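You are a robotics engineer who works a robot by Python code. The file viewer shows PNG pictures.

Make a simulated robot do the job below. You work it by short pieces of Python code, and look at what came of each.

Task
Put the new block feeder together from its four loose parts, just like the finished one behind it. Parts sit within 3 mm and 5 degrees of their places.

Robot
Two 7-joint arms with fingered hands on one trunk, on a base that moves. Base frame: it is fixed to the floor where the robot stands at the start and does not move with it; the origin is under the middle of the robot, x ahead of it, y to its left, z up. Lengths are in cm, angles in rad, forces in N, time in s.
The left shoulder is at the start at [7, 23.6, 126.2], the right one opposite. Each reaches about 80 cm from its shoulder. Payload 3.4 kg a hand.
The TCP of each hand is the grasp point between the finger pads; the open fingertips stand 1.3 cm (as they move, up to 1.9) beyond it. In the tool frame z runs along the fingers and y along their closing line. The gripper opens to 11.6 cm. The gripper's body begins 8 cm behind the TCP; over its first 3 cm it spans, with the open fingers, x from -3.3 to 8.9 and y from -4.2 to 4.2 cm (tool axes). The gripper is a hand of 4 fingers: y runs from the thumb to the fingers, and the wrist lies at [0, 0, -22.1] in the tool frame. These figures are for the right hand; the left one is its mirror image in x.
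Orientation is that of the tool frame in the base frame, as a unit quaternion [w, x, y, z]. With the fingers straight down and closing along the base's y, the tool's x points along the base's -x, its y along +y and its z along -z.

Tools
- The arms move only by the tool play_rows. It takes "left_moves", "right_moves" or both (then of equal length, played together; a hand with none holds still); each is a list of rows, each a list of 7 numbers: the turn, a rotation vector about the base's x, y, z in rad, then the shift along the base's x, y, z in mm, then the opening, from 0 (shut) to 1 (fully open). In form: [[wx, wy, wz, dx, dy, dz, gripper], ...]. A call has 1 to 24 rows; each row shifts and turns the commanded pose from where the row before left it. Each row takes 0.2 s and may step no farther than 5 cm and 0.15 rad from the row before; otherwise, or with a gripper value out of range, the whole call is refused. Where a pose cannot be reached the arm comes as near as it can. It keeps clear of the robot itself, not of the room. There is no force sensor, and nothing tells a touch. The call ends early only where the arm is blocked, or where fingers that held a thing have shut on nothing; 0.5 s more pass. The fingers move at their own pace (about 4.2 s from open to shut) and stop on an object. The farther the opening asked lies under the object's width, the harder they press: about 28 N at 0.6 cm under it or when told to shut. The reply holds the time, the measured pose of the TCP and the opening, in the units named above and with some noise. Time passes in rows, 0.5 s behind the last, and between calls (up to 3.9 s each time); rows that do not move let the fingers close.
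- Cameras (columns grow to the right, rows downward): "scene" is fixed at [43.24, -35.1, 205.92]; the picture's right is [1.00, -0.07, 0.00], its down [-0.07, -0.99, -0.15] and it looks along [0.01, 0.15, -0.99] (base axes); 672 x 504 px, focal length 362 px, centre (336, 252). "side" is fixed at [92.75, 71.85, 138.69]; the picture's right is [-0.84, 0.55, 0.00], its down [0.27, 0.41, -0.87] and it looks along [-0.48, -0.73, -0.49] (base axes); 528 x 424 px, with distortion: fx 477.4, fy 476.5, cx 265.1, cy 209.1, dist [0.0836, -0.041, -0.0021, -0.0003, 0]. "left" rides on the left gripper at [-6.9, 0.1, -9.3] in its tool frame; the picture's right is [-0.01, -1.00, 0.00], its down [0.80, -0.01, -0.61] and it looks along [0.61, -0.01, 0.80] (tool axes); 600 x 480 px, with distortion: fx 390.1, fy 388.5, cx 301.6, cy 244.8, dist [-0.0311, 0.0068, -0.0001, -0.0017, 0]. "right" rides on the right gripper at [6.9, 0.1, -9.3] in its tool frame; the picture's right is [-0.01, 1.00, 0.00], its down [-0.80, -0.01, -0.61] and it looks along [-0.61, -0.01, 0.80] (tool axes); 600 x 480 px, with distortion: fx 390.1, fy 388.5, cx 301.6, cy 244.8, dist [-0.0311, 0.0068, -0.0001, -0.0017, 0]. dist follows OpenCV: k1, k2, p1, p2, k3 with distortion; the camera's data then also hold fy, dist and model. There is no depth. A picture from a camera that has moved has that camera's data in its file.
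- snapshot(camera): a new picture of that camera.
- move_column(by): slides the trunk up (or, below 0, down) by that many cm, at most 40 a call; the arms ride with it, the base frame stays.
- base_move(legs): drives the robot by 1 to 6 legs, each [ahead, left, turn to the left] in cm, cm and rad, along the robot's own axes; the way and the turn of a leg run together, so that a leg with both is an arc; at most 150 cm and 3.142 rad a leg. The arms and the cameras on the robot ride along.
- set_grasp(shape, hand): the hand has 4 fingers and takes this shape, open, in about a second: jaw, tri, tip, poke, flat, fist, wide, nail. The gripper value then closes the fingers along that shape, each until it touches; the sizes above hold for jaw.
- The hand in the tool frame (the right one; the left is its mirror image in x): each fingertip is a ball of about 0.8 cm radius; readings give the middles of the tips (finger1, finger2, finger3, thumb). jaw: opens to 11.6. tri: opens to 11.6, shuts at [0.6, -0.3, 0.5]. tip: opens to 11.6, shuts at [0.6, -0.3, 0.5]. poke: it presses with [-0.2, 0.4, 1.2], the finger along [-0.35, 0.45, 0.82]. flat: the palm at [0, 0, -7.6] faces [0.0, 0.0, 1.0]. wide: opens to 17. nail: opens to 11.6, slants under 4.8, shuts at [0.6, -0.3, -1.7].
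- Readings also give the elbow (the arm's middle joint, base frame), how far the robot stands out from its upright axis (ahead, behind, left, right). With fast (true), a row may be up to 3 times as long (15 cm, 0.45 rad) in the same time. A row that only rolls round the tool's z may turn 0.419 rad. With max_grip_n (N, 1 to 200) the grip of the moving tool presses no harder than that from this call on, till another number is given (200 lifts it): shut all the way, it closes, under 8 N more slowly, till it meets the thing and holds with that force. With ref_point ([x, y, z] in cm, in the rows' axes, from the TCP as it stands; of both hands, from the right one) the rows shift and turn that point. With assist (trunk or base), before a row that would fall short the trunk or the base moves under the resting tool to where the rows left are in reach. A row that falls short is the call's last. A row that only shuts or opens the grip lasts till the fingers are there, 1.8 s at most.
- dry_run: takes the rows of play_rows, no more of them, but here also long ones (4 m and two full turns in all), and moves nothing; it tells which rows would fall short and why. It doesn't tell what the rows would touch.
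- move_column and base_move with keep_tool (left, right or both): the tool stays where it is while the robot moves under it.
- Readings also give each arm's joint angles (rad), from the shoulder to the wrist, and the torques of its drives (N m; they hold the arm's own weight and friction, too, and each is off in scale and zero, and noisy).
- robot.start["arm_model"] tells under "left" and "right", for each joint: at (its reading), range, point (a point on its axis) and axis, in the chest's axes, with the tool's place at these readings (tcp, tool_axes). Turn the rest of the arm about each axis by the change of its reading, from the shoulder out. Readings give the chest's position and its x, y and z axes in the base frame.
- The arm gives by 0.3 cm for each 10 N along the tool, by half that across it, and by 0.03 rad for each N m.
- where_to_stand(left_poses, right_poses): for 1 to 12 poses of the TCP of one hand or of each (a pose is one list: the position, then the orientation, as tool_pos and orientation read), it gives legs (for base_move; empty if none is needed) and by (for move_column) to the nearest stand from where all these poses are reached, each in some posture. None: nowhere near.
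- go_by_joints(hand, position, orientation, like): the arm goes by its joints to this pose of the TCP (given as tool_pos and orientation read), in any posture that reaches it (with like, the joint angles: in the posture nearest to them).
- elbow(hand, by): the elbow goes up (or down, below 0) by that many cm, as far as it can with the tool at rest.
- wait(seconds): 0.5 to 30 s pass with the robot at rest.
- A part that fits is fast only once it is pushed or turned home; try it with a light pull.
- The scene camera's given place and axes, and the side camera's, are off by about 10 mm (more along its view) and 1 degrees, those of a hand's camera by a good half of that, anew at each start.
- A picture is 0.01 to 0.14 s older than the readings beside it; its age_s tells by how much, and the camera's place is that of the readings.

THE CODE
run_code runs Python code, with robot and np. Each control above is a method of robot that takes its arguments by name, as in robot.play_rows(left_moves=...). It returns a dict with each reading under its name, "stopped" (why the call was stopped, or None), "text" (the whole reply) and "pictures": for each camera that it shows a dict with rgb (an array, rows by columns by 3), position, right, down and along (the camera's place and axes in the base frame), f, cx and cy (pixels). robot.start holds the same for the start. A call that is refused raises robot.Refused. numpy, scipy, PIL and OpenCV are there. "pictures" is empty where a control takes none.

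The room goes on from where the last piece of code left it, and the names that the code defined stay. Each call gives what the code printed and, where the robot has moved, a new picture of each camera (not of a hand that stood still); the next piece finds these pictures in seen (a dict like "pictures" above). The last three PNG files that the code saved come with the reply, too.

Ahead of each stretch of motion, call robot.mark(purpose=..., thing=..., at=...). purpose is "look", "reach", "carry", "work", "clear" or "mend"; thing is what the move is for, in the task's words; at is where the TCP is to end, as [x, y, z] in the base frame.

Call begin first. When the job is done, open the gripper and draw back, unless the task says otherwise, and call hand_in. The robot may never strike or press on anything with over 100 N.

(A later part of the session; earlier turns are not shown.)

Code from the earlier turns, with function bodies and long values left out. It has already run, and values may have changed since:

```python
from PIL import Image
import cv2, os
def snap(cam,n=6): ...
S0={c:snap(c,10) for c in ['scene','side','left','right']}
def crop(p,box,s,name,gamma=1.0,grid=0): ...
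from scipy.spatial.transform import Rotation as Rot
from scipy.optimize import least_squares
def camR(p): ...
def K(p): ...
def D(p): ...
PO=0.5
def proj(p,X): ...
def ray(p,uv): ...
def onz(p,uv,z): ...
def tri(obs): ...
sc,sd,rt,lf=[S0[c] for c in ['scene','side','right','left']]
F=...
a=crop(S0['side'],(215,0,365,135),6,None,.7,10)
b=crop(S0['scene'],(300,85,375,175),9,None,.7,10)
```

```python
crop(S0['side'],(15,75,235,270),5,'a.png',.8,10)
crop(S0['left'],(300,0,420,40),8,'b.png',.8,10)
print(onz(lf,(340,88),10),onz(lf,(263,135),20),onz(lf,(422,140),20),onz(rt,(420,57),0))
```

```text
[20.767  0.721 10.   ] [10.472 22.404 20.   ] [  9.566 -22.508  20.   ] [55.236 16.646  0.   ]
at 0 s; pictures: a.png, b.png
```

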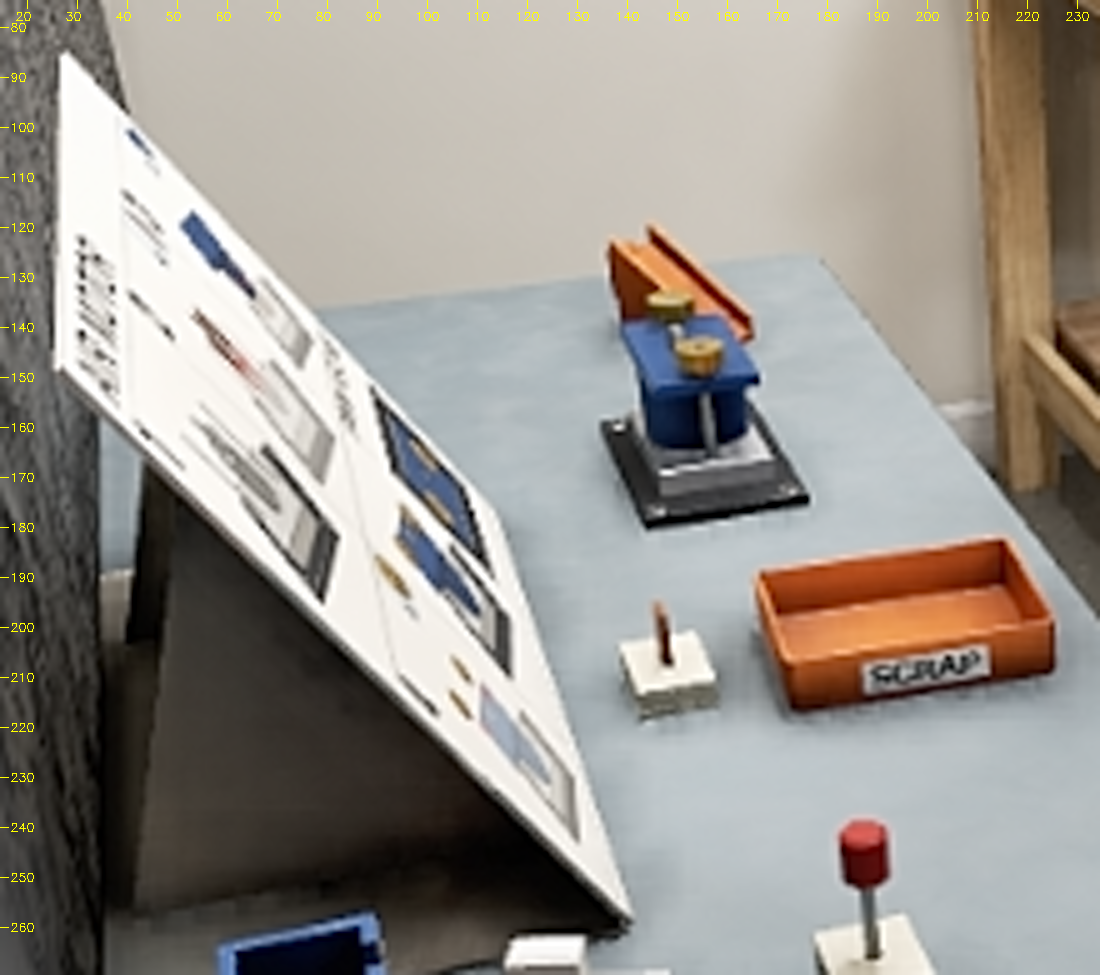

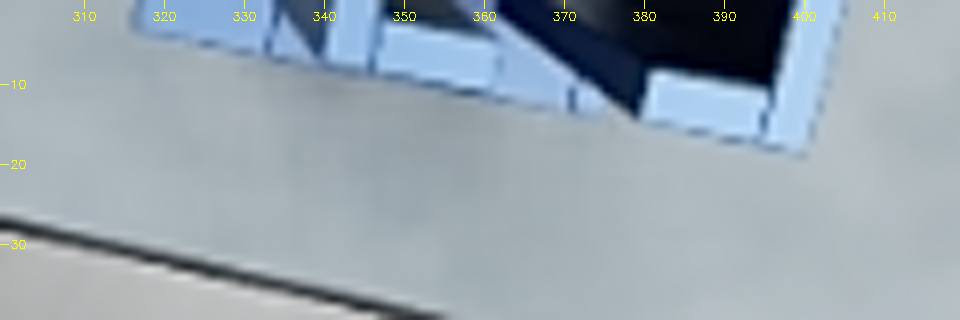

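```python
st=robot.start
def q2R(q): return Rot.from_quat([q[1],q[2],q[3],q[0]]).as_matrix()
def R2q(R):
    q=Rot.from_matrix(R).as_quat(); return [float(q[3]),float(q[0]),float(q[1]),float(q[2])]
def tips(r,h): return np.array(r[h+'_tool_pos'])+np.array(r[h+'_fingertips'])@q2R(r[h+'_orientation']).T
TL,TR=tips(st,'left'),tips(st,'right')
print(TL,TR); print(proj(sd,TL),proj(sd,TR),proj(sc,TL),proj(sc,TR),proj(rt,TR),proj(lf,TL))
O={
'screwFL':{'scene':(365.7,173.1),'side':(251.4,300.9)},
'screwFR':{'scene':(382.7,174.6),'side':(218,310)},
'screwBL':{'scene':(371.9,108.0),'side':(322,419.7)},
'sscrew':{'scene':(429.1,198.1),'side':(108.5,311.1),'right':(431.5,325)},
'pinhole':{'scene':(386.2,204.7),'side':(189.2,265.7),'right':(446.8,261.2)},
'pintop':{'scene':(388.1,199.5),'side':(187.2,241.3)},
'hold1':{'scene':(380.5,210.2),'side':(195.5,257.5),'right':(436.8,249)},
'hold2':{'scene':(391,211),'side':(177.3,261.3),'right':(427.2,268.5)},
'push1':{'scene':(404.3,217.2),'side':(148.3,268.7),'right':(402.7,287.7)},
'push2':{'scene':(408.3,209.4),'side':(146.5,279),'right':(418.7,294.7)},
'magtop':{'scene':(356.3,175.8),'side':(255,216)},
'magtop2':{'scene':(344.5,175.6),'side':(274.5,211.3)},
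'magtop3':{'side':(265.3,201.5),'left':(400.3,18.8)},
'smagtop':{'scene':(461.2,146),'side':(59.5,280.5)},
'rodhead':{'scene':(379.6,122.8),'side':(271.5,340.5)},
'chuteA':{'scene':(356,440),'side':(136.5,123)},
'chuteB':{'scene':(345,447.7),'side':(144.3,119.7)},
'chuteC':{'scene':(331.5,420.5),'side':(165,138)},
'sign1':{'scene':(404.3,233.5),'side':(141,258.5),'right':(365.5,279.3)},
'sign2':{'scene':(395.3,356.7),'side':(112.5,174),'right':(79,239)},
'sign3':{'scene':(475.7,218.3),'side':(26.5,147.5)},
'sign4':{'scene':(470.3,374.8),'side':(27.8,85)},
'am1':{'scene':(351,341),'side':(172,173),'right':(90.5,144)},
'am2':{'scene':(372,343),'side':(145.8,177),'right':(97.5,195.7)},
'tray1':{'scene':(336.6,266),'side':(225,198.3),'right':(302.5,128)},
'tray2':{'scene':(373.5,271.7),'side':(172,207.3),'right':(278.5,219)},
'tray3':{'scene':(369.3,300.6),'side':(165.7,189.2),'right':(203.5,204.5)},
'tray4':{'scene':(331.8,294.5),'side':(215.5,182.3),'right':(215.5,107)},
}
KN=[('side',TL[0],(326.8,118.5)),('side',TL[1],(346,114.5)),('side',TL[2],(294.3,94.8)),('side',TL[3],(276.5,97.8)),
('side',TR[1],(262.8,63.5)),('side',TR[2],(230.8,52.7)),('side',TR[3],(245.2,51)),
('scene',TL[2],(323.8,163)),('scene',TL[3],(337.3,162.2)),('scene',TR[2],(311.5,280.3)),('scene',TR[3],(296.6,281.2))]
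def adj(p,x):
    q=dict(p); R=camR(p); q['position']=p['position']+x[:3]@R
    R2=Rot.from_rotvec(x[3:6]).as_matrix().T@R
    q['right'],q['down'],q['along']=R2; return q
cams=['scene','side','right','left']
names=list(O); X0=np.array([tri([(S0[c],uv) for c,uv in O[n].items()])[0] for n in names])
def res(x):
    C={c:adj(S0[c],x[6*i:6*i+6]) for i,c in enumerate(cams)}; X=x[24:].reshape(-1,3); r=[]
    for n,Xn in zip(names,X):
        for c,uv in O[n].items(): r+=list((proj(C[c],Xn)[0]-uv)/.5)
    for c,Xn,uv in KN: r+=list((proj(C[c],Xn)[0]-uv)/.7)
    for i,c in enumerate(cams):
        s=1 if i<2 else .55
        r+=list(x[6*i:6*i+3]/(s*np.array([.8,.8,1.5])))+list(x[6*i+3:6*i+6]/(s*.014))
    return np.array(r)
sol=least_squares(res,np.r_[np.zeros(24),X0.ravel()],loss='soft_l1')
print(sol.x[:24].reshape(4,6),np.sqrt(np.mean(sol.fun**2)))
CAL={c:sol.x[6*i:6*i+6].copy() for i,c in enumerate(cams)}
C0={c:adj(S0[c],CAL[c]) for c in cams}
PT=dict(zip(names,sol.x[24:].reshape(-1,3)))
for n in names: print(n,PT[n])
```

```text
[[ 47.179  18.89  115.396]
 [ 43.359  18.97  115.354]
 [ 43.389   5.8   115.444]
 [ 47.219   5.78  115.426]] [[ 34.559 -12.53  116.594]
 [ 38.289 -12.54  116.596]
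 [ 38.389 -25.67  116.536]
 [ 34.589 -25.68  116.584]]
[[325.301 115.517]
 [345.058 111.363]
 [293.917  90.729]
 [275.561  94.341]] [[276.174  57.724]
 [261.061  59.954]
 [228.773  48.996]
 [243.327  46.899]] [[336.474 102.319]
 [322.322 103.025]
 [325.544 149.035]
 [340.015 148.203]] [[295.249 217.75 ]
 [309.955 216.811]
 [313.418 268.304]
 [298.11  269.361]] [[535.38  178.826]
 [496.334 276.969]
 [110.789 280.781]
 [ 69.131 183.038]] [[ 60.357 177.705]
 [ 99.124 277.117]
 [484.677 280.99 ]
 [524.731 181.232]]
[[ 0.112 -0.243 -0.973  0.03   0.004  0.008]
 [-0.054  0.362 -0.361  0.009 -0.001 -0.007]
 [ 0.587  0.048 -0.216 -0.004  0.01  -0.013]
 [ 0.1   -0.112 -0.338  0.001  0.001  0.   ]] 0.5320365355384297
screwFL [58.484 15.29  82.704]
screwFR [64.619 14.226 82.721]
screwBL [63.171 40.856 82.747]
sscrew [80.418  4.176 82.655]
pinhole [64.35   2.318 84.791]
pintop [64.297  2.268 90.268]
hold1 [62.167  0.43  84.766]
hold2 [65.695 -0.187 84.831]
push1 [70.666 -2.589 83.598]
push2 [72.178  0.196 83.566]
magtop [53.852  9.228 95.835]
magtop2 [49.95   9.643 95.82 ]
magtop3 [49.131  5.348 95.677]
smagtop [87.687 15.289 99.479]
rodhead [64.61  30.829 89.306]
chuteA [ 47.045 -72.513  88.013]
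chuteB [ 43.624 -74.48   87.944]
chuteC [ 39.949 -67.67   83.196]
sign1 [70.12  -8.216 82.402]
sign2 [ 62.468 -49.626  82.654]
sign3 [ 85.041 -10.911 108.536]
sign4 [ 77.471 -52.648 108.237]
am1 [ 48.255 -43.518  82.375]
am2 [ 55.309 -44.747  82.558]
tray1 [ 45.277 -18.177  84.775]
tray2 [ 57.619 -21.162  84.498]
tray3 [ 55.327 -30.529  84.658]
tray4 [ 43.03  -27.486  84.683]
at 0 s; pictures: none, as the robot has not moved
```

```python
AM=robot.start['arm_model']
def fk(h,q,full=False):
    m=AM[h]; R=np.eye(3); t=np.zeros(3); pts=[]
    for i in range(7):
        a=np.array(m['axis'][i]); a=a/np.linalg.norm(a); p=np.array(m['point'][i])
        pts.append(R@p+t)
        Ri=Rot.from_rotvec(a*(q[i]-m['at'][i])).as_matrix()
        t=t+R@(p-Ri@p); R=R@Ri
    out=(R@np.array(m['tcp'])+t, R@np.array(m['tool_axes']).T)
    return out+(np.array(pts),) if full else out
def Rz(a): return Rot.from_rotvec([0,0,a]).as_matrix()
def down(h,camdeg):
    a=np.radians(camdeg); x=np.array([np.cos(a),np.sin(a),0])*(1 if h=='right' else -1); z=np.array([0,0,-1.])
    return np.stack([x,np.cross(z,x),z],1)
def ik(h,P,R,stand,q0):
    Rb=Rz(stand[2]); c=np.array([stand[0],stand[1],stand[3]])
    Pl=Rb.T@(np.array(P)-c); Rl=Rb.T@R; rg=np.array(AM[h]['range'])
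    def f(q):
        p,r=fk(h,q); return np.r_[p-Pl,30*Rot.from_matrix(r@Rl.T).as_rotvec(),.05*(q-q0)]
    s=least_squares(f,np.clip(q0,rg[:,0]+.06,rg[:,1]-.06),bounds=(rg[:,0]+.05,rg[:,1]-.05))
    return s.x,np.linalg.norm(s.fun[:6]),Rb@fk(h,s.x,True)[2][3]+c
for h in ['left','right']:
    p=np.array(AM[h]['point']); print(np.linalg.norm(p[3]-p[1]),np.linalg.norm(p[5]-p[3]))
vv=np.array([np.cos(-.1815),np.sin(-.1815),0]); xx=np.array([0,0,-1.]); Rpin=np.stack([xx,np.cross(vv,xx),vv],1)
LP=[((74,-2.5,85),down('left',-28.5)),((64.5,30,91),down('left',79.6)),((51.5,7,94),down('left',-8)),((63.3,24,102),down('left',-10)),((64.3,2.3,89.5),down('left',-10)),((51,26.5,87),Rpin),((58.5,25,87),Rpin)]
RP=[((44,-71,86),down('right',-62)),((56,-25,98),down('right',10)),((62,17,87),down('right',79.6))]
RP2=[((44,-71,86),down('right',118)),((56,-25,98),down('right',190)),((62,17,87),down('right',259.6))]
for stand in [(21,3,-.18,114),(19,3,-.18,112)]:
  for h,PP in [('left',LP),('right',RP),('right',RP2)]:
    q=np.array(AM[h]['at'])
    for P_,R_ in PP:
        q,e,el=ik(h,P_,R_,stand,q); print(h,P_,q,round(e,2),el)
print(robot.where_to_stand(left_poses=[list(p)+R2q(r) for p,r in LP],right_poses=[list(p)+R2q(r) for p,r in RP]))
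print([onz(C0['scene'],uv,81.9) for uv in [(331,215),(311,398),(347,60)]])
```

```text
27.504501449762728 30.481435333658414
27.497699903810137 30.48930632205331
left (74, -2.5, 85) [ 1.49   0.237 -1.678  1.203 -1.597  1.426 -0.916] 0.0 [ 59.178  23.766 111.577]
left (64.5, 30, 91) [ 1.575  1.474 -1.607  2.13  -1.586  1.545  0.655] 0.0 [ 42.035  50.585 113.95 ]
left (51.5, 7, 94) [ 1.623  0.736 -1.537  2.385 -1.491  1.59   0.12 ] 0.0 [ 56.524  37.055 115.333]
left (63.3, 24, 102) [ 1.73   1.28  -1.406  2.13  -1.357  1.816 -0.685] 0.0 [ 46.532  48.184 116.186]
left (64.3, 2.3, 89.5) [ 1.505  0.547 -1.573  1.834 -1.633  1.551 -0.278] 0.0 [ 58.329  32.183 112.43 ]
left (51, 26.5, 87) [ 1.73   0.312 -2.516  2.463 -2.812  1.957  1.036] 22.92 [ 59.179  26.978 115.989]
left (58.5, 25, 87) [ 1.812  0.34  -2.516  2.463 -2.812  1.957  1.014] 18.85 [ 58.873  27.775 118.118]
right (44, -71, 86) [-0.787  1.78   0.264  0.942 -1.119  1.247 -1.264] 0.0 [ 24.987 -48.733 116.619]
right (56, -25, 98) [-0.608  2.3    0.686  2.116 -1.084  1.235 -1.012] 0.0 [ 32.69  -42.592 128.869]
right (62, 17, 87) [-1.102  2.516  1.143  2.253 -1.404  0.822 -1.605] 25.79 [ 42.169 -38.964 123.724]
right (44, -71, 86) [-0.732  1.862  0.057  0.942 -0.946  1.182  1.836] 0.0 [ 26.036 -48.469 118.097]
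right (56, -25, 98) [-0.509  2.397  0.56   2.116 -0.989  1.142  2.07 ] 0.0 [ 32.423 -40.758 131.335]
right (62, 17, 87) [-1.102  2.516  1.143  2.252 -1.405  0.822  1.537] 25.78 [ 42.169 -38.965 123.724]
left (74, -2.5, 85) [ 1.519  0.199 -1.658  1.093 -1.57   1.463 -0.991] 0.0 [ 57.17   22.706 110.413]
left (64.5, 30, 91) [ 1.618  1.417 -1.588  2.045 -1.549  1.596  0.627] 0.0 [ 41.477  49.958 112.317]
left (51.5, 7, 94) [ 1.656  0.744 -1.499  2.317 -1.434  1.623  0.048] 0.0 [ 54.353  37.285 114.163]
left (63.3, 24, 102) [ 1.754  1.216 -1.386  2.02  -1.349  1.863 -0.722] 0.0 [ 45.882  47.201 114.781]
left (64.3, 2.3, 89.5) [ 1.537  0.531 -1.547  1.757 -1.596  1.584 -0.34 ] 0.0 [ 56.476  31.761 111.307]
left (51, 26.5, 87) [ 1.782  0.329 -2.516  2.463 -2.812  1.957  1.023] 21.91 [ 57.009  27.453 115.35 ]
left (58.5, 25, 87) [ 1.859  0.355 -2.516  2.463 -2.812  1.957  1.001] 17.89 [ 56.616  28.232 117.305]
right (44, -71, 86) [-0.873  1.852  0.337  0.88  -1.062  1.282 -1.269] 0.0 [ 24.802 -48.474 115.436]
right (56, -25, 98) [-0.635  2.339  0.743  2.015 -1.038  1.287 -1.056] 0.0 [ 31.635 -41.884 127.235]
right (62, 17, 87) [-1.102  2.516  1.175  2.214 -1.373  0.846 -1.64 ] 25.86 [ 40.156 -38.932 121.808]
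right (44, -71, 86) [-0.815  1.926  0.129  0.881 -0.892  1.225  1.832] 0.0 [ 25.757 -48.138 116.743]
right (56, -25, 98) [-0.534  2.431  0.61   2.015 -0.938  1.197  2.023] 0.0 [ 31.255 -40.065 129.639]
right (62, 17, 87) [-1.102  2.516  1.175  2.214 -1.373  0.846  1.501] 25.86 [ 40.156 -38.932 121.808]
{'stopped': None, 'text': 'legs: None\nby: None', 'legs': None, 'by': None, 'pictures': {}}
[array([44.8  ,  0.739, 81.9  ]), array([ 33.684, -60.593,  81.9  ]), array([55.604, 62.385, 81.9  ])]
at 0 s; pictures: scene, side
```

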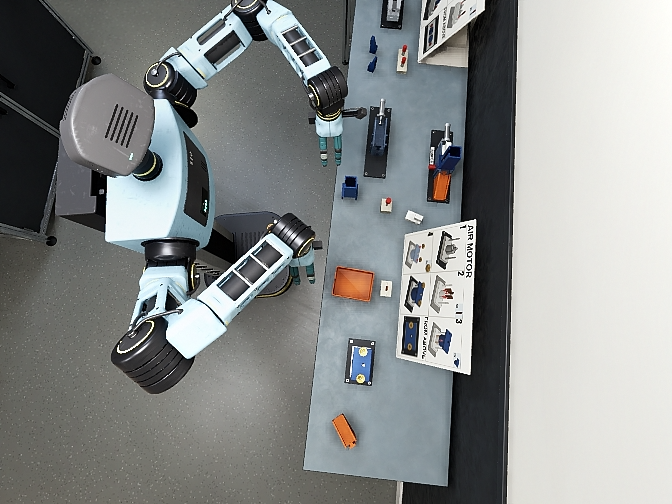

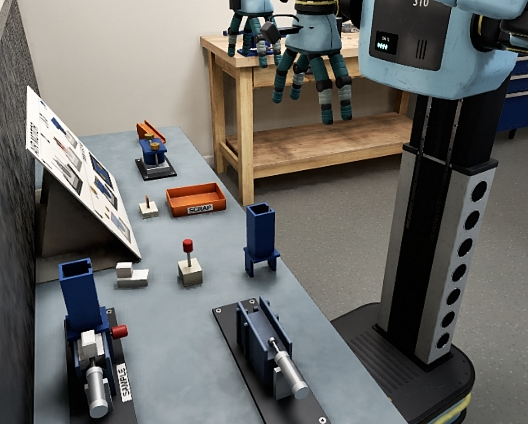

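```python
def rod(a,t):
    K_=np.array([[0,-a[2],a[1]],[a[2],0,-a[0]],[-a[1],a[0],0]]); return np.eye(3)+np.sin(t)*K_+(1-np.cos(t))*K_@K_
AX={h:np.array(AM[h]['axis'])/np.linalg.norm(AM[h]['axis'],axis=1)[:,None] for h in AM}
PTS={h:np.array(AM[h]['point']) for h in AM}
def fk(h,q,full=False):
    m=AM[h]; R=np.eye(3); t=np.zeros(3); pts=[];axs=[]
    for i in range(7):
        a=AX[h][i]; p=PTS[h][i]; pts.append(R@p+t); axs.append(R@a)
        Ri=rod(a,q[i]-m['at'][i]); t=t+R@(p-Ri@p); R=R@Ri
    out=(R@np.array(m['tcp'])+t, R@np.array(m['tool_axes']).T)
    return out+(np.array(pts),np.array(axs)) if full else out
def ik(h,P,R,stand,q0,it=80,center=0.05):
    Rb=Rz(stand[2]); c=np.array([stand[0],stand[1],stand[3]])
    Pl=Rb.T@(np.array(P)-c); Rl=Rb.T@R; rg=np.array(AM[h]['range']); q=np.array(q0,float); mid=rg.mean(1); hw=(rg[:,1]-rg[:,0])/2
    for k in range(it):
        p,r,pts,axs=fk(h,q,True); e=np.r_[Pl-p,30*cv2.Rodrigues(Rl@r.T)[0].ravel()]
        J=np.vstack([np.cross(axs,p-pts).T,30*axs.T]); Ji=J.T@np.linalg.inv(J@J.T+np.eye(6)*1.)
        dq=Ji@e-(np.eye(7)-Ji@J)@(center*((q-mid)/hw)**5*4*(k<it-8)); dq*=min(1,.3/(np.abs(dq).max()+1e-9))
        q=np.clip(q+dq,rg[:,0]+.03,rg[:,1]-.03)
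    return q,np.linalg.norm(e),Rb@pts[3]+c
rng=np.random.default_rng(0)
def fam(h,P,R,stand,n=25):
    rg=np.array(AM[h]['range']); out=[]
    for i in range(n):
        q,e,el=ik(h,P,R,stand,rng.uniform(rg[:,0],rg[:,1]))
        if e<.1 and all(np.abs(q-o[0]).max()>.7 for o in out): out.append((q,el))
    for q,el in out: print('  ',q,el)
stand=(20,3,-.18,114)
for h,(P_,R_) in [('left',LP[4]),('left',LP[5]),('right',RP[0]),('right',RP[2]),('right',(LP[5][0],Rpin@Rz(np.pi)))]:
    print(h,P_); fam(h,P_,R_,stand)
def wts(L,R_):
    kw={}
    if L: kw['left_poses']=[list(p)+R2q(r) for p,r in L]
    if R_: kw['right_poses']=[list(p)+R2q(r) for p,r in R_]
    print(robot.where_to_stand(**kw)['text'].replace('\n',' '))
wts(LP[:5],None); wts(LP,None); wts(LP[4:],None); wts(None,RP); wts(LP[:5],RP); wts(None,RP[:1]); wts(None,RP[2:])
```

```text
left (64.3, 2.3, 89.5)
   [ 1.636  0.53  -1.718  1.794 -1.539  1.447 -0.308] [ 57.451  31.781 115.281]
   [ 1.632  0.531 -1.714  1.795  1.6   -1.451  2.834] [ 57.451  31.797 115.193]
left (51, 26.5, 87)
   [2.55  1.695 2.081 2.353 1.468 1.574 0.682] [ 33.548  51.824 108.343]
   [ 2.551  1.695  2.079  2.353 -1.674 -1.575 -2.459] [ 33.556  51.824 108.346]
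   [-0.268  1.46  -1.395  2.353  1.488  1.611  0.679] [ 34.599  51.676 108.251]
   [-0.182  1.461 -1.482  2.353 -1.649 -1.62  -2.463] [ 34.847  51.635 108.232]
right (44, -71, 86)
   [ 1.435  0.496  1.645  0.904 -1.485 -1.491  1.065] [ 41.676 -40.712 110.824]
   [ 1.277  1.445 -1.45   0.903 -1.494  1.417 -1.219] [ 23.547 -48.839 112.577]
   [-0.861  1.845  0.248  0.904  2.129 -1.218  1.856] [ 25.475 -48.541 117.207]
   [ 1.179  1.444 -1.329  0.904  1.622 -1.428  1.924] [ 23.49  -48.827 112.313]
   [ 1.624  0.529  1.88   0.903  1.319  1.339 -2.064] [ 41.355 -41.285 114.411]
   [-0.821  1.936  0.031  0.903 -0.808  1.152 -1.342] [ 26.799 -48.144 118.669]
right (62, 17, 87)
right (51, 26.5, 87)
legs: [[22.5, -15.0, 0.0]] by: -20.0
legs: [[22.5, -15.0, 0.0]] by: -20.0
legs: [[15.0, -7.5, 0.0]] by: 0.0
legs: [[15.0, -7.5, 0.0], [0.0, 0.0, 0.524]] by: -20.0
legs: None by: None
legs: [[15.0, -15.0, 0.0]] by: 0.0
legs: [[22.5, 15.0, 0.0]] by: 0.0
at 0 s; pictures: scene, side
```

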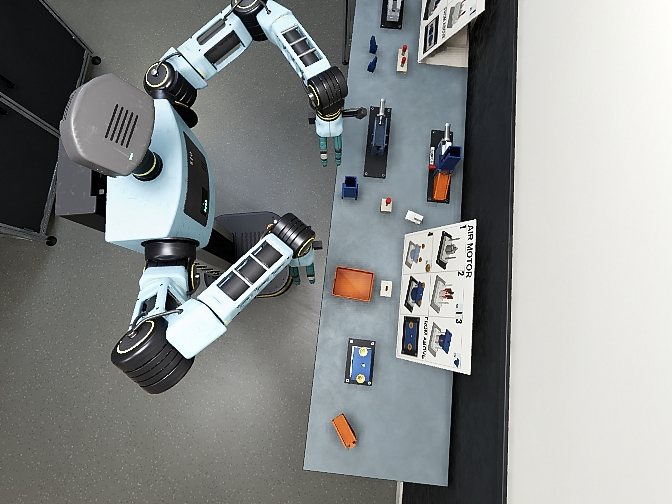

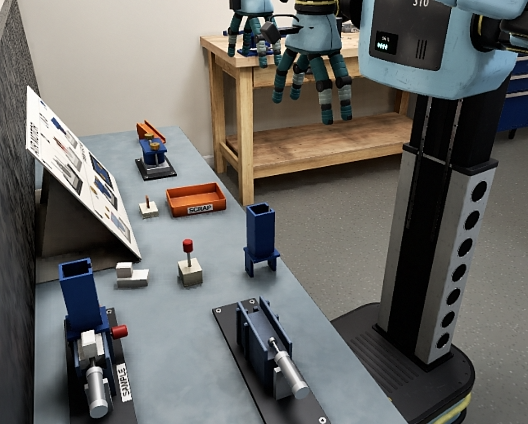

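```python
from scipy.spatial.transform import Slerp
def track(h,PP,stand,q,verbose=False):
    rg=np.array(AM[h]['range']); worst=9; em=0
    q,e,el=ik(h,PP[0][0],PP[0][1],stand,q)
    for (P0,R0),(P1,R1) in zip(PP[:-1],PP[1:]):
        sl=Slerp([0,1],Rot.from_matrix([R0,R1]))
        for t in np.linspace(0,1,13)[1:]:
            q,e,el=ik(h,np.array(P0)*(1-t)+np.array(P1)*t,sl(t).as_matrix(),stand,q,it=14)
            worst=min(worst,(q-rg[:,0]).min(),(rg[:,1]-q).min()); em=max(em,e)
        if verbose: print(P1,q,round(e,2),el)
    return round(worst,2),round(em,2),q,el
seq=[((62,17,95),down('left',79.6)),((62,17,87),down('left',79.6))]+LP[:5]+[((64.3,2.3,95),down('left',-10))]+LP[5:]
for stand in [(15,-15,0,114),(15,-15,0,118),(18,-8,0,116),(20,-15,.2,116),(18,0,-.18,116),(12,-12,-.25,116),(22,-15,0,110)]:
    print(stand,track('left',seq,stand,np.array(AM['left']['at'])))
track('left',seq,(17,-12,0,116),np.array(AM['left']['at']),True)
for stand in [(14,-30,-.9,116),(10,-35,-1.0,116),(8,-38,-1.0,116)]:
    print(ik('left',(44,-71,86),down('left',-62),stand,np.array(AM['left']['at'])),Rz(stand[2])@[45.3,12.4,0]+[stand[0],stand[1],0])
```

```text
(15, -15, 0, 114) (np.float64(0.03), np.float64(2.74), array([ 0.277,  1.631, -1.351,  1.958, -1.58 , -1.047, -1.848]), array([ 22.616,  36.102, 113.069]))
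(15, -15, 0, 118) (np.float64(0.03), np.float64(7.08), array([ 0.196,  1.5  , -1.307,  1.819, -1.628, -1.073, -1.834]), array([ 23.356,  35.719, 113.556]))
(18, -8, 0, 116) (np.float64(0.03), np.float64(41.06), array([ 0.15 ,  1.519, -1.325,  2.085, -1.525, -1.132, -2.111]), array([ 26.021,  42.804, 111.98 ]))
(20, -15, 0.2, 116) (np.float64(0.03), np.float64(11.97), array([ 0.316,  1.458, -1.308,  1.914, -1.743, -0.889, -1.856]), array([ 19.015,  36.323, 110.703]))
(18, 0, -0.18, 116) (np.float64(0.03), np.float64(107.44), array([ 1.728, -0.371, -2.536,  2.483, -2.53 ,  1.977,  2.35 ]), array([ 51.312,   6.315, 117.657]))
(12, -12, -0.25, 116) (np.float64(0.03), np.float64(6.28), array([ 0.082,  1.682, -1.426,  1.949, -1.427, -1.374, -1.86 ]), array([ 31.518,  35.787, 116.255]))
(22, -15, 0, 110) (np.float64(0.03), np.float64(22.95), array([ 0.165,  1.876, -1.431,  2.185, -1.618, -1.245, -1.841]), array([ 28.173,  35.576, 115.508]))
(62, 17, 87) [ 1.417  1.125 -1.602  1.854 -1.681  1.428  0.557] 0.0 [ 37.894  35.074 113.756]
(74, -2.5, 85) [ 1.45   0.273 -1.675  1.035 -1.6    1.395 -1.298] 0.0 [ 50.576  16.252 112.516]
(64.5, 30, 91) [ 1.497  1.257 -1.57   1.574 -1.593  1.504  0.137] 0.0 [ 34.849  36.757 115.226]
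(51.5, 7, 94) [ 1.578  1.098 -1.577  2.33  -1.566  1.57  -0.478] 0.0 [ 38.71   34.671 116.147]
(63.3, 24, 102) [ 1.816  1.204 -1.626  1.708 -1.458  1.733 -1.234] 0.0 [ 35.829  36.139 118.922]
(64.3, 2.3, 89.5) [ 1.582  0.687 -1.72   1.728 -1.582  1.43  -0.704] 0.0 [ 46.645  26.781 115.916]
(64.3, 2.3, 95) [ 1.717  0.692 -1.719  1.739 -1.467  1.5   -0.71 ] 0.0 [ 46.379  26.891 118.989]
(51, 26.5, 87) [ 1.06   1.711 -2.385  2.045 -1.748 -1.233 -1.908] 0.0 [ 21.035  38.991 115.105]
(58.5, 25, 87) [ 0.178  1.566 -1.328  1.993 -1.569 -1.113 -1.96 ] 0.0 [ 24.895  38.97  113.263]
(array([ 1.487,  0.08 , -1.717,  1.149, -1.583,  1.399, -0.676]), np.float64(2.467793789664406e-14), array([ 53.165, -42.4  , 113.369])) [ 51.872 -57.777   0.   ]
(array([ 1.501,  0.493, -1.723,  1.561, -1.629,  1.386, -0.575]), np.float64(9.565974336450906e-15), array([ 55.981, -43.561, 113.872])) [ 44.91  -66.419   0.   ]
(array([ 1.49 ,  0.624, -1.712,  1.684, -1.656,  1.393, -0.58 ]), np.float64(1.7495085916501026e-14), array([ 55.836, -43.475, 113.759])) [ 42.91  -69.419   0.   ]
at 0 s; pictures: none, as the robot has not moved
```

```python
robot.mark(purpose='reach',thing='orange chute of the block feeder',at=[44,-71,86])
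r=robot.base_move(legs=[[36.5*.4,-24.5*.4,-1.15*.4]]); print(r['text'])
V={}
V['L0']=S0['left']; V['L0']['tool']=(np.array(st['left_tool_pos']),q2R(st['left_orientation']))
def view(name,r,n=8,side=True):
    p=snap('left',n); p['tool']=(np.array(r['left_tool_pos']),q2R(r['left_orientation'])); p['r']={k:v for k,v in r.items() if k!='pictures'}
    if side: p['side']=snap('side',n)
    V[name]=p; return p
view('L1',r)
for i in range(4): print(robot.snapshot(camera='left')['pictures']['left']['position'])
```

```text
time_s: 1.9
left_tool_pos: [58.18, -21.47, 116.05]
left_orientation: [0.0, 0.228, 0.974, -0.001]
left_grip_width: 11.59
left_shape: jaw
left_fingertips: [[-1.86, 6.51, 0.51], [1.96, 6.59, 0.56], [1.93, -6.58, 0.47], [-1.9, -6.6, 0.48]]
left_joint angles: [1.796, 0.651, -1.475, 1.749, -1.351, 1.765, -0.442]
left_joint torques: [8.54, 0.36, 6.14, 0.32, -0.21, -0.11, -0.1]
left_elbow: [55.65, 8.15, 131.57]
right_tool_pos: [36.15, -45.67, 117.25]
right_orientation: [0.001, 0.229, 0.974, -0.001]
right_grip_width: 11.58
right_shape: jaw
right_fingertips: [[1.86, 6.56, 0.5], [-1.87, 6.55, 0.49], [-1.97, -6.58, 0.55], [1.83, -6.59, 0.51]]
right_joint angles: [-0.209, 2.512, 0.522, 2.168, -0.702, 1.206, 2.361]
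right_joint torques: [6.4, 2.15, 3.22, -3.75, -0.06, 0.05, -0.03]
right_elbow: [7.89, -53.38, 148.15]
trunk travel left (down, up): [-76.8, 17.2]
robot x, y, heading: [12.18, -12.51, -0.46]
stands out: [54.7, 26.3, 44.7, 45.6]
chest position: [12.24, -12.49, 126.21]
chest axes: [[0.8955, -0.445, -0.0005], [0.445, 0.8955, -0.0024], [0.0015, 0.0019, 1.0]]
[ 64.39 -24.62 125.17]
[ 64.39 -24.62 125.17]
[ 64.39 -24.62 125.17]
[ 64.39 -24.62 125.17]
at 2 s; pictures: scene, right, left, side
```

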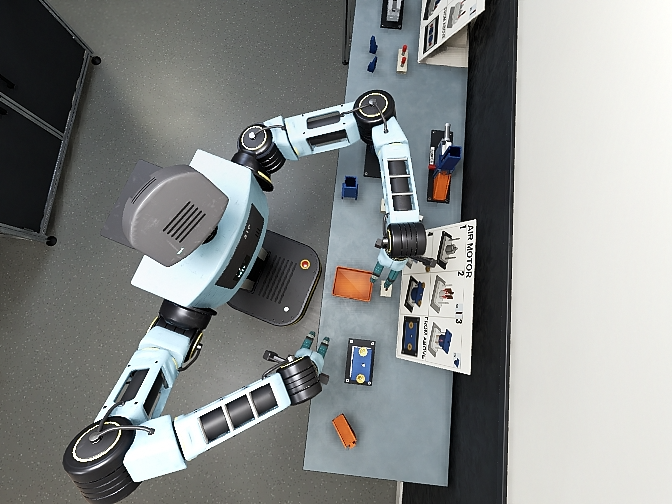

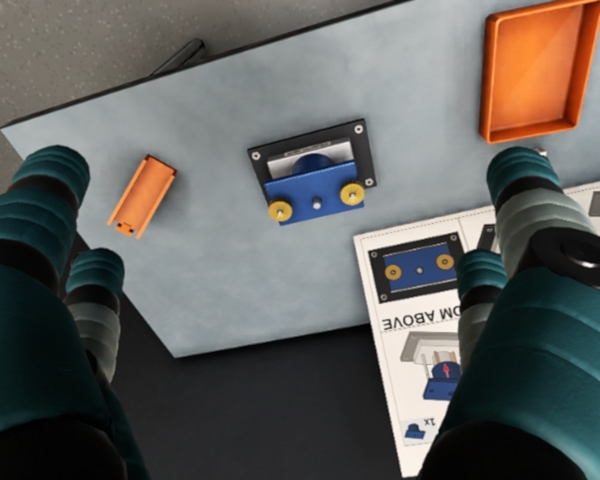

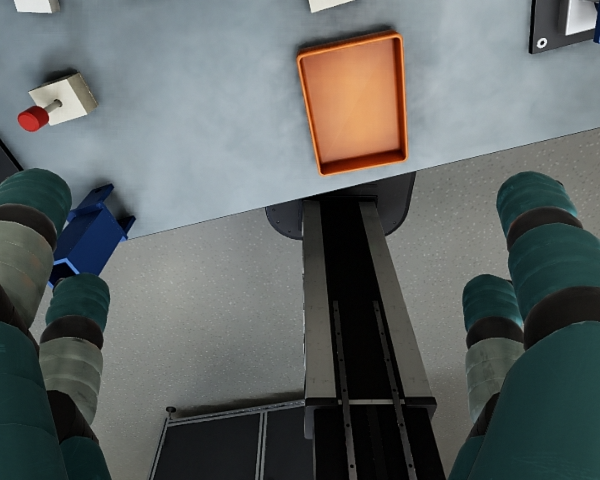

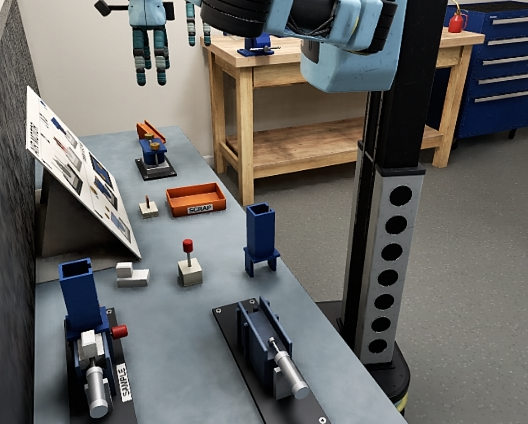

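```python
V['R1']=snap('right',8)
print(onz(V['R1'],(200,45),0))
def leg_to(r,x,y,th):
    x0,y0,t0=r['robot x, y, heading']; d=th-t0; v=Rz(-t0-d/2)@np.array([x-x0,y-y0,0])/(np.sinc(d/2/np.pi))
    return [float(v[0]),float(v[1]),float(d)]
lg=leg_to(r,15,-38,-1.13); print(lg)
r=robot.base_move(legs=[lg]); print(r['text'])
view('L2',r);
```

```text
[ 36.26  -79.364   0.   ]
[20.553470458168928, -16.137309086469635, -0.6699999999999999]
time_s: 4.6
left_tool_pos: [45.17, -74.45, 115.84]
left_orientation: [-0.001, 0.537, 0.843, 0.002]
left_grip_width: 11.59
left_shape: jaw
left_fingertips: [[-1.86, 6.51, 0.51], [1.96, 6.59, 0.56], [1.93, -6.58, 0.47], [-1.9, -6.6, 0.48]]
left_joint angles: [1.796, 0.649, -1.477, 1.745, -1.351, 1.765, -0.445]
left_joint torques: [9.28, 0.85, 6.52, 0.23, 0.0, 0.13, -0.02]
left_elbow: [61.45, -49.42, 131.62]
right_tool_pos: [12.86, -79.6, 117.09]
right_orientation: [0.0, 0.537, 0.843, 0.002]
right_grip_width: 11.58
right_shape: jaw
right_fingertips: [[1.86, 6.56, 0.5], [-1.87, 6.55, 0.49], [-1.97, -6.58, 0.55], [1.83, -6.59, 0.51]]
right_joint angles: [-0.213, 2.513, 0.522, 2.164, -0.702, 1.206, 2.36]
right_joint torques: [7.29, 1.61, 3.61, -3.5, 0.04, 0.03, 0.03]
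right_elbow: [-14.11, -67.68, 148.27]
trunk travel left (down, up): [-76.8, 17.2]
robot x, y, heading: [14.66, -38.15, -1.132]
stands out: [55.1, 26.3, 44.2, 46.0]
chest position: [14.94, -38.8, 126.08]
chest axes: [[0.4229, -0.9062, -0.0033], [0.9062, 0.4229, 0.0008], [0.0006, -0.0033, 1.0]]
at 5 s; pictures: scene, right, left, side
```

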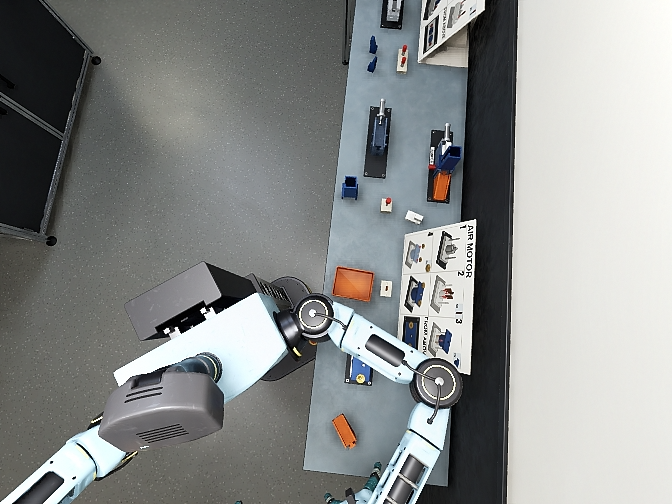

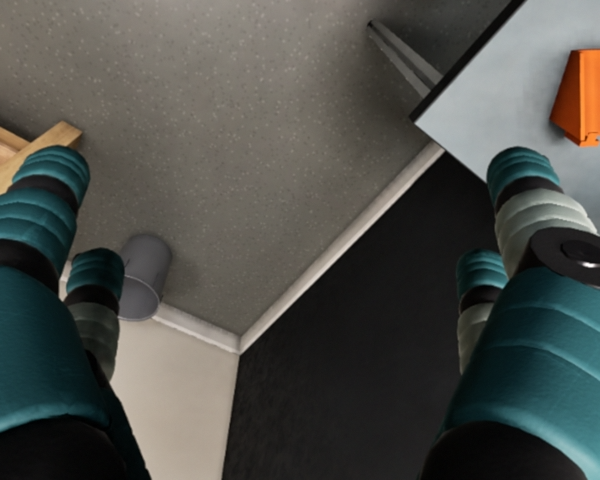

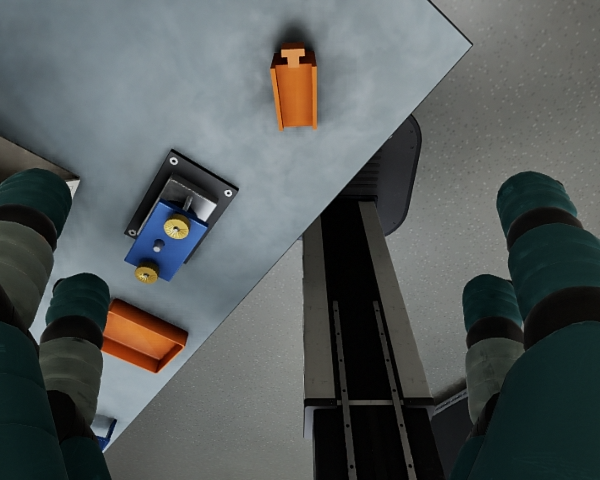

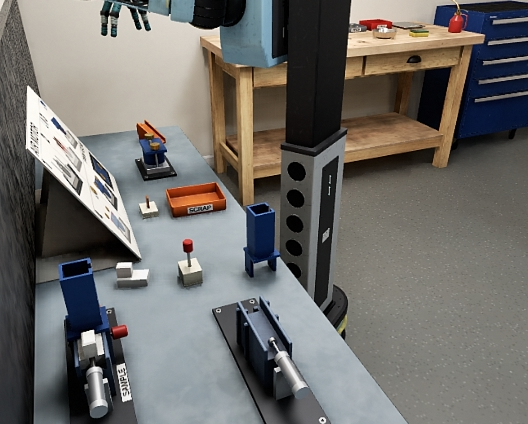

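```python
V['R2']=snap('right',8)
r=robot.move_column(by=-10); print(r['left_tool_pos'],r['left_elbow'],r['stopped'])
view('L3',r); V['R3']=snap('right',8)
a=crop(V['L2'],(255,30,335,140),8,None,.8,10)
b=crop(V['R1'],(100,140,185,250),8,None,.8,10)
c=crop(V['R2'],(545,40,600,150),8,None,.8,10)
Image.fromarray(np.hstack([a,b,c])).save('a.png')
```

```text
[45.15, -74.29, 105.97] [61.83, -49.45, 121.79] None
at 6 s; pictures: scene, right, left, side, a.png
```

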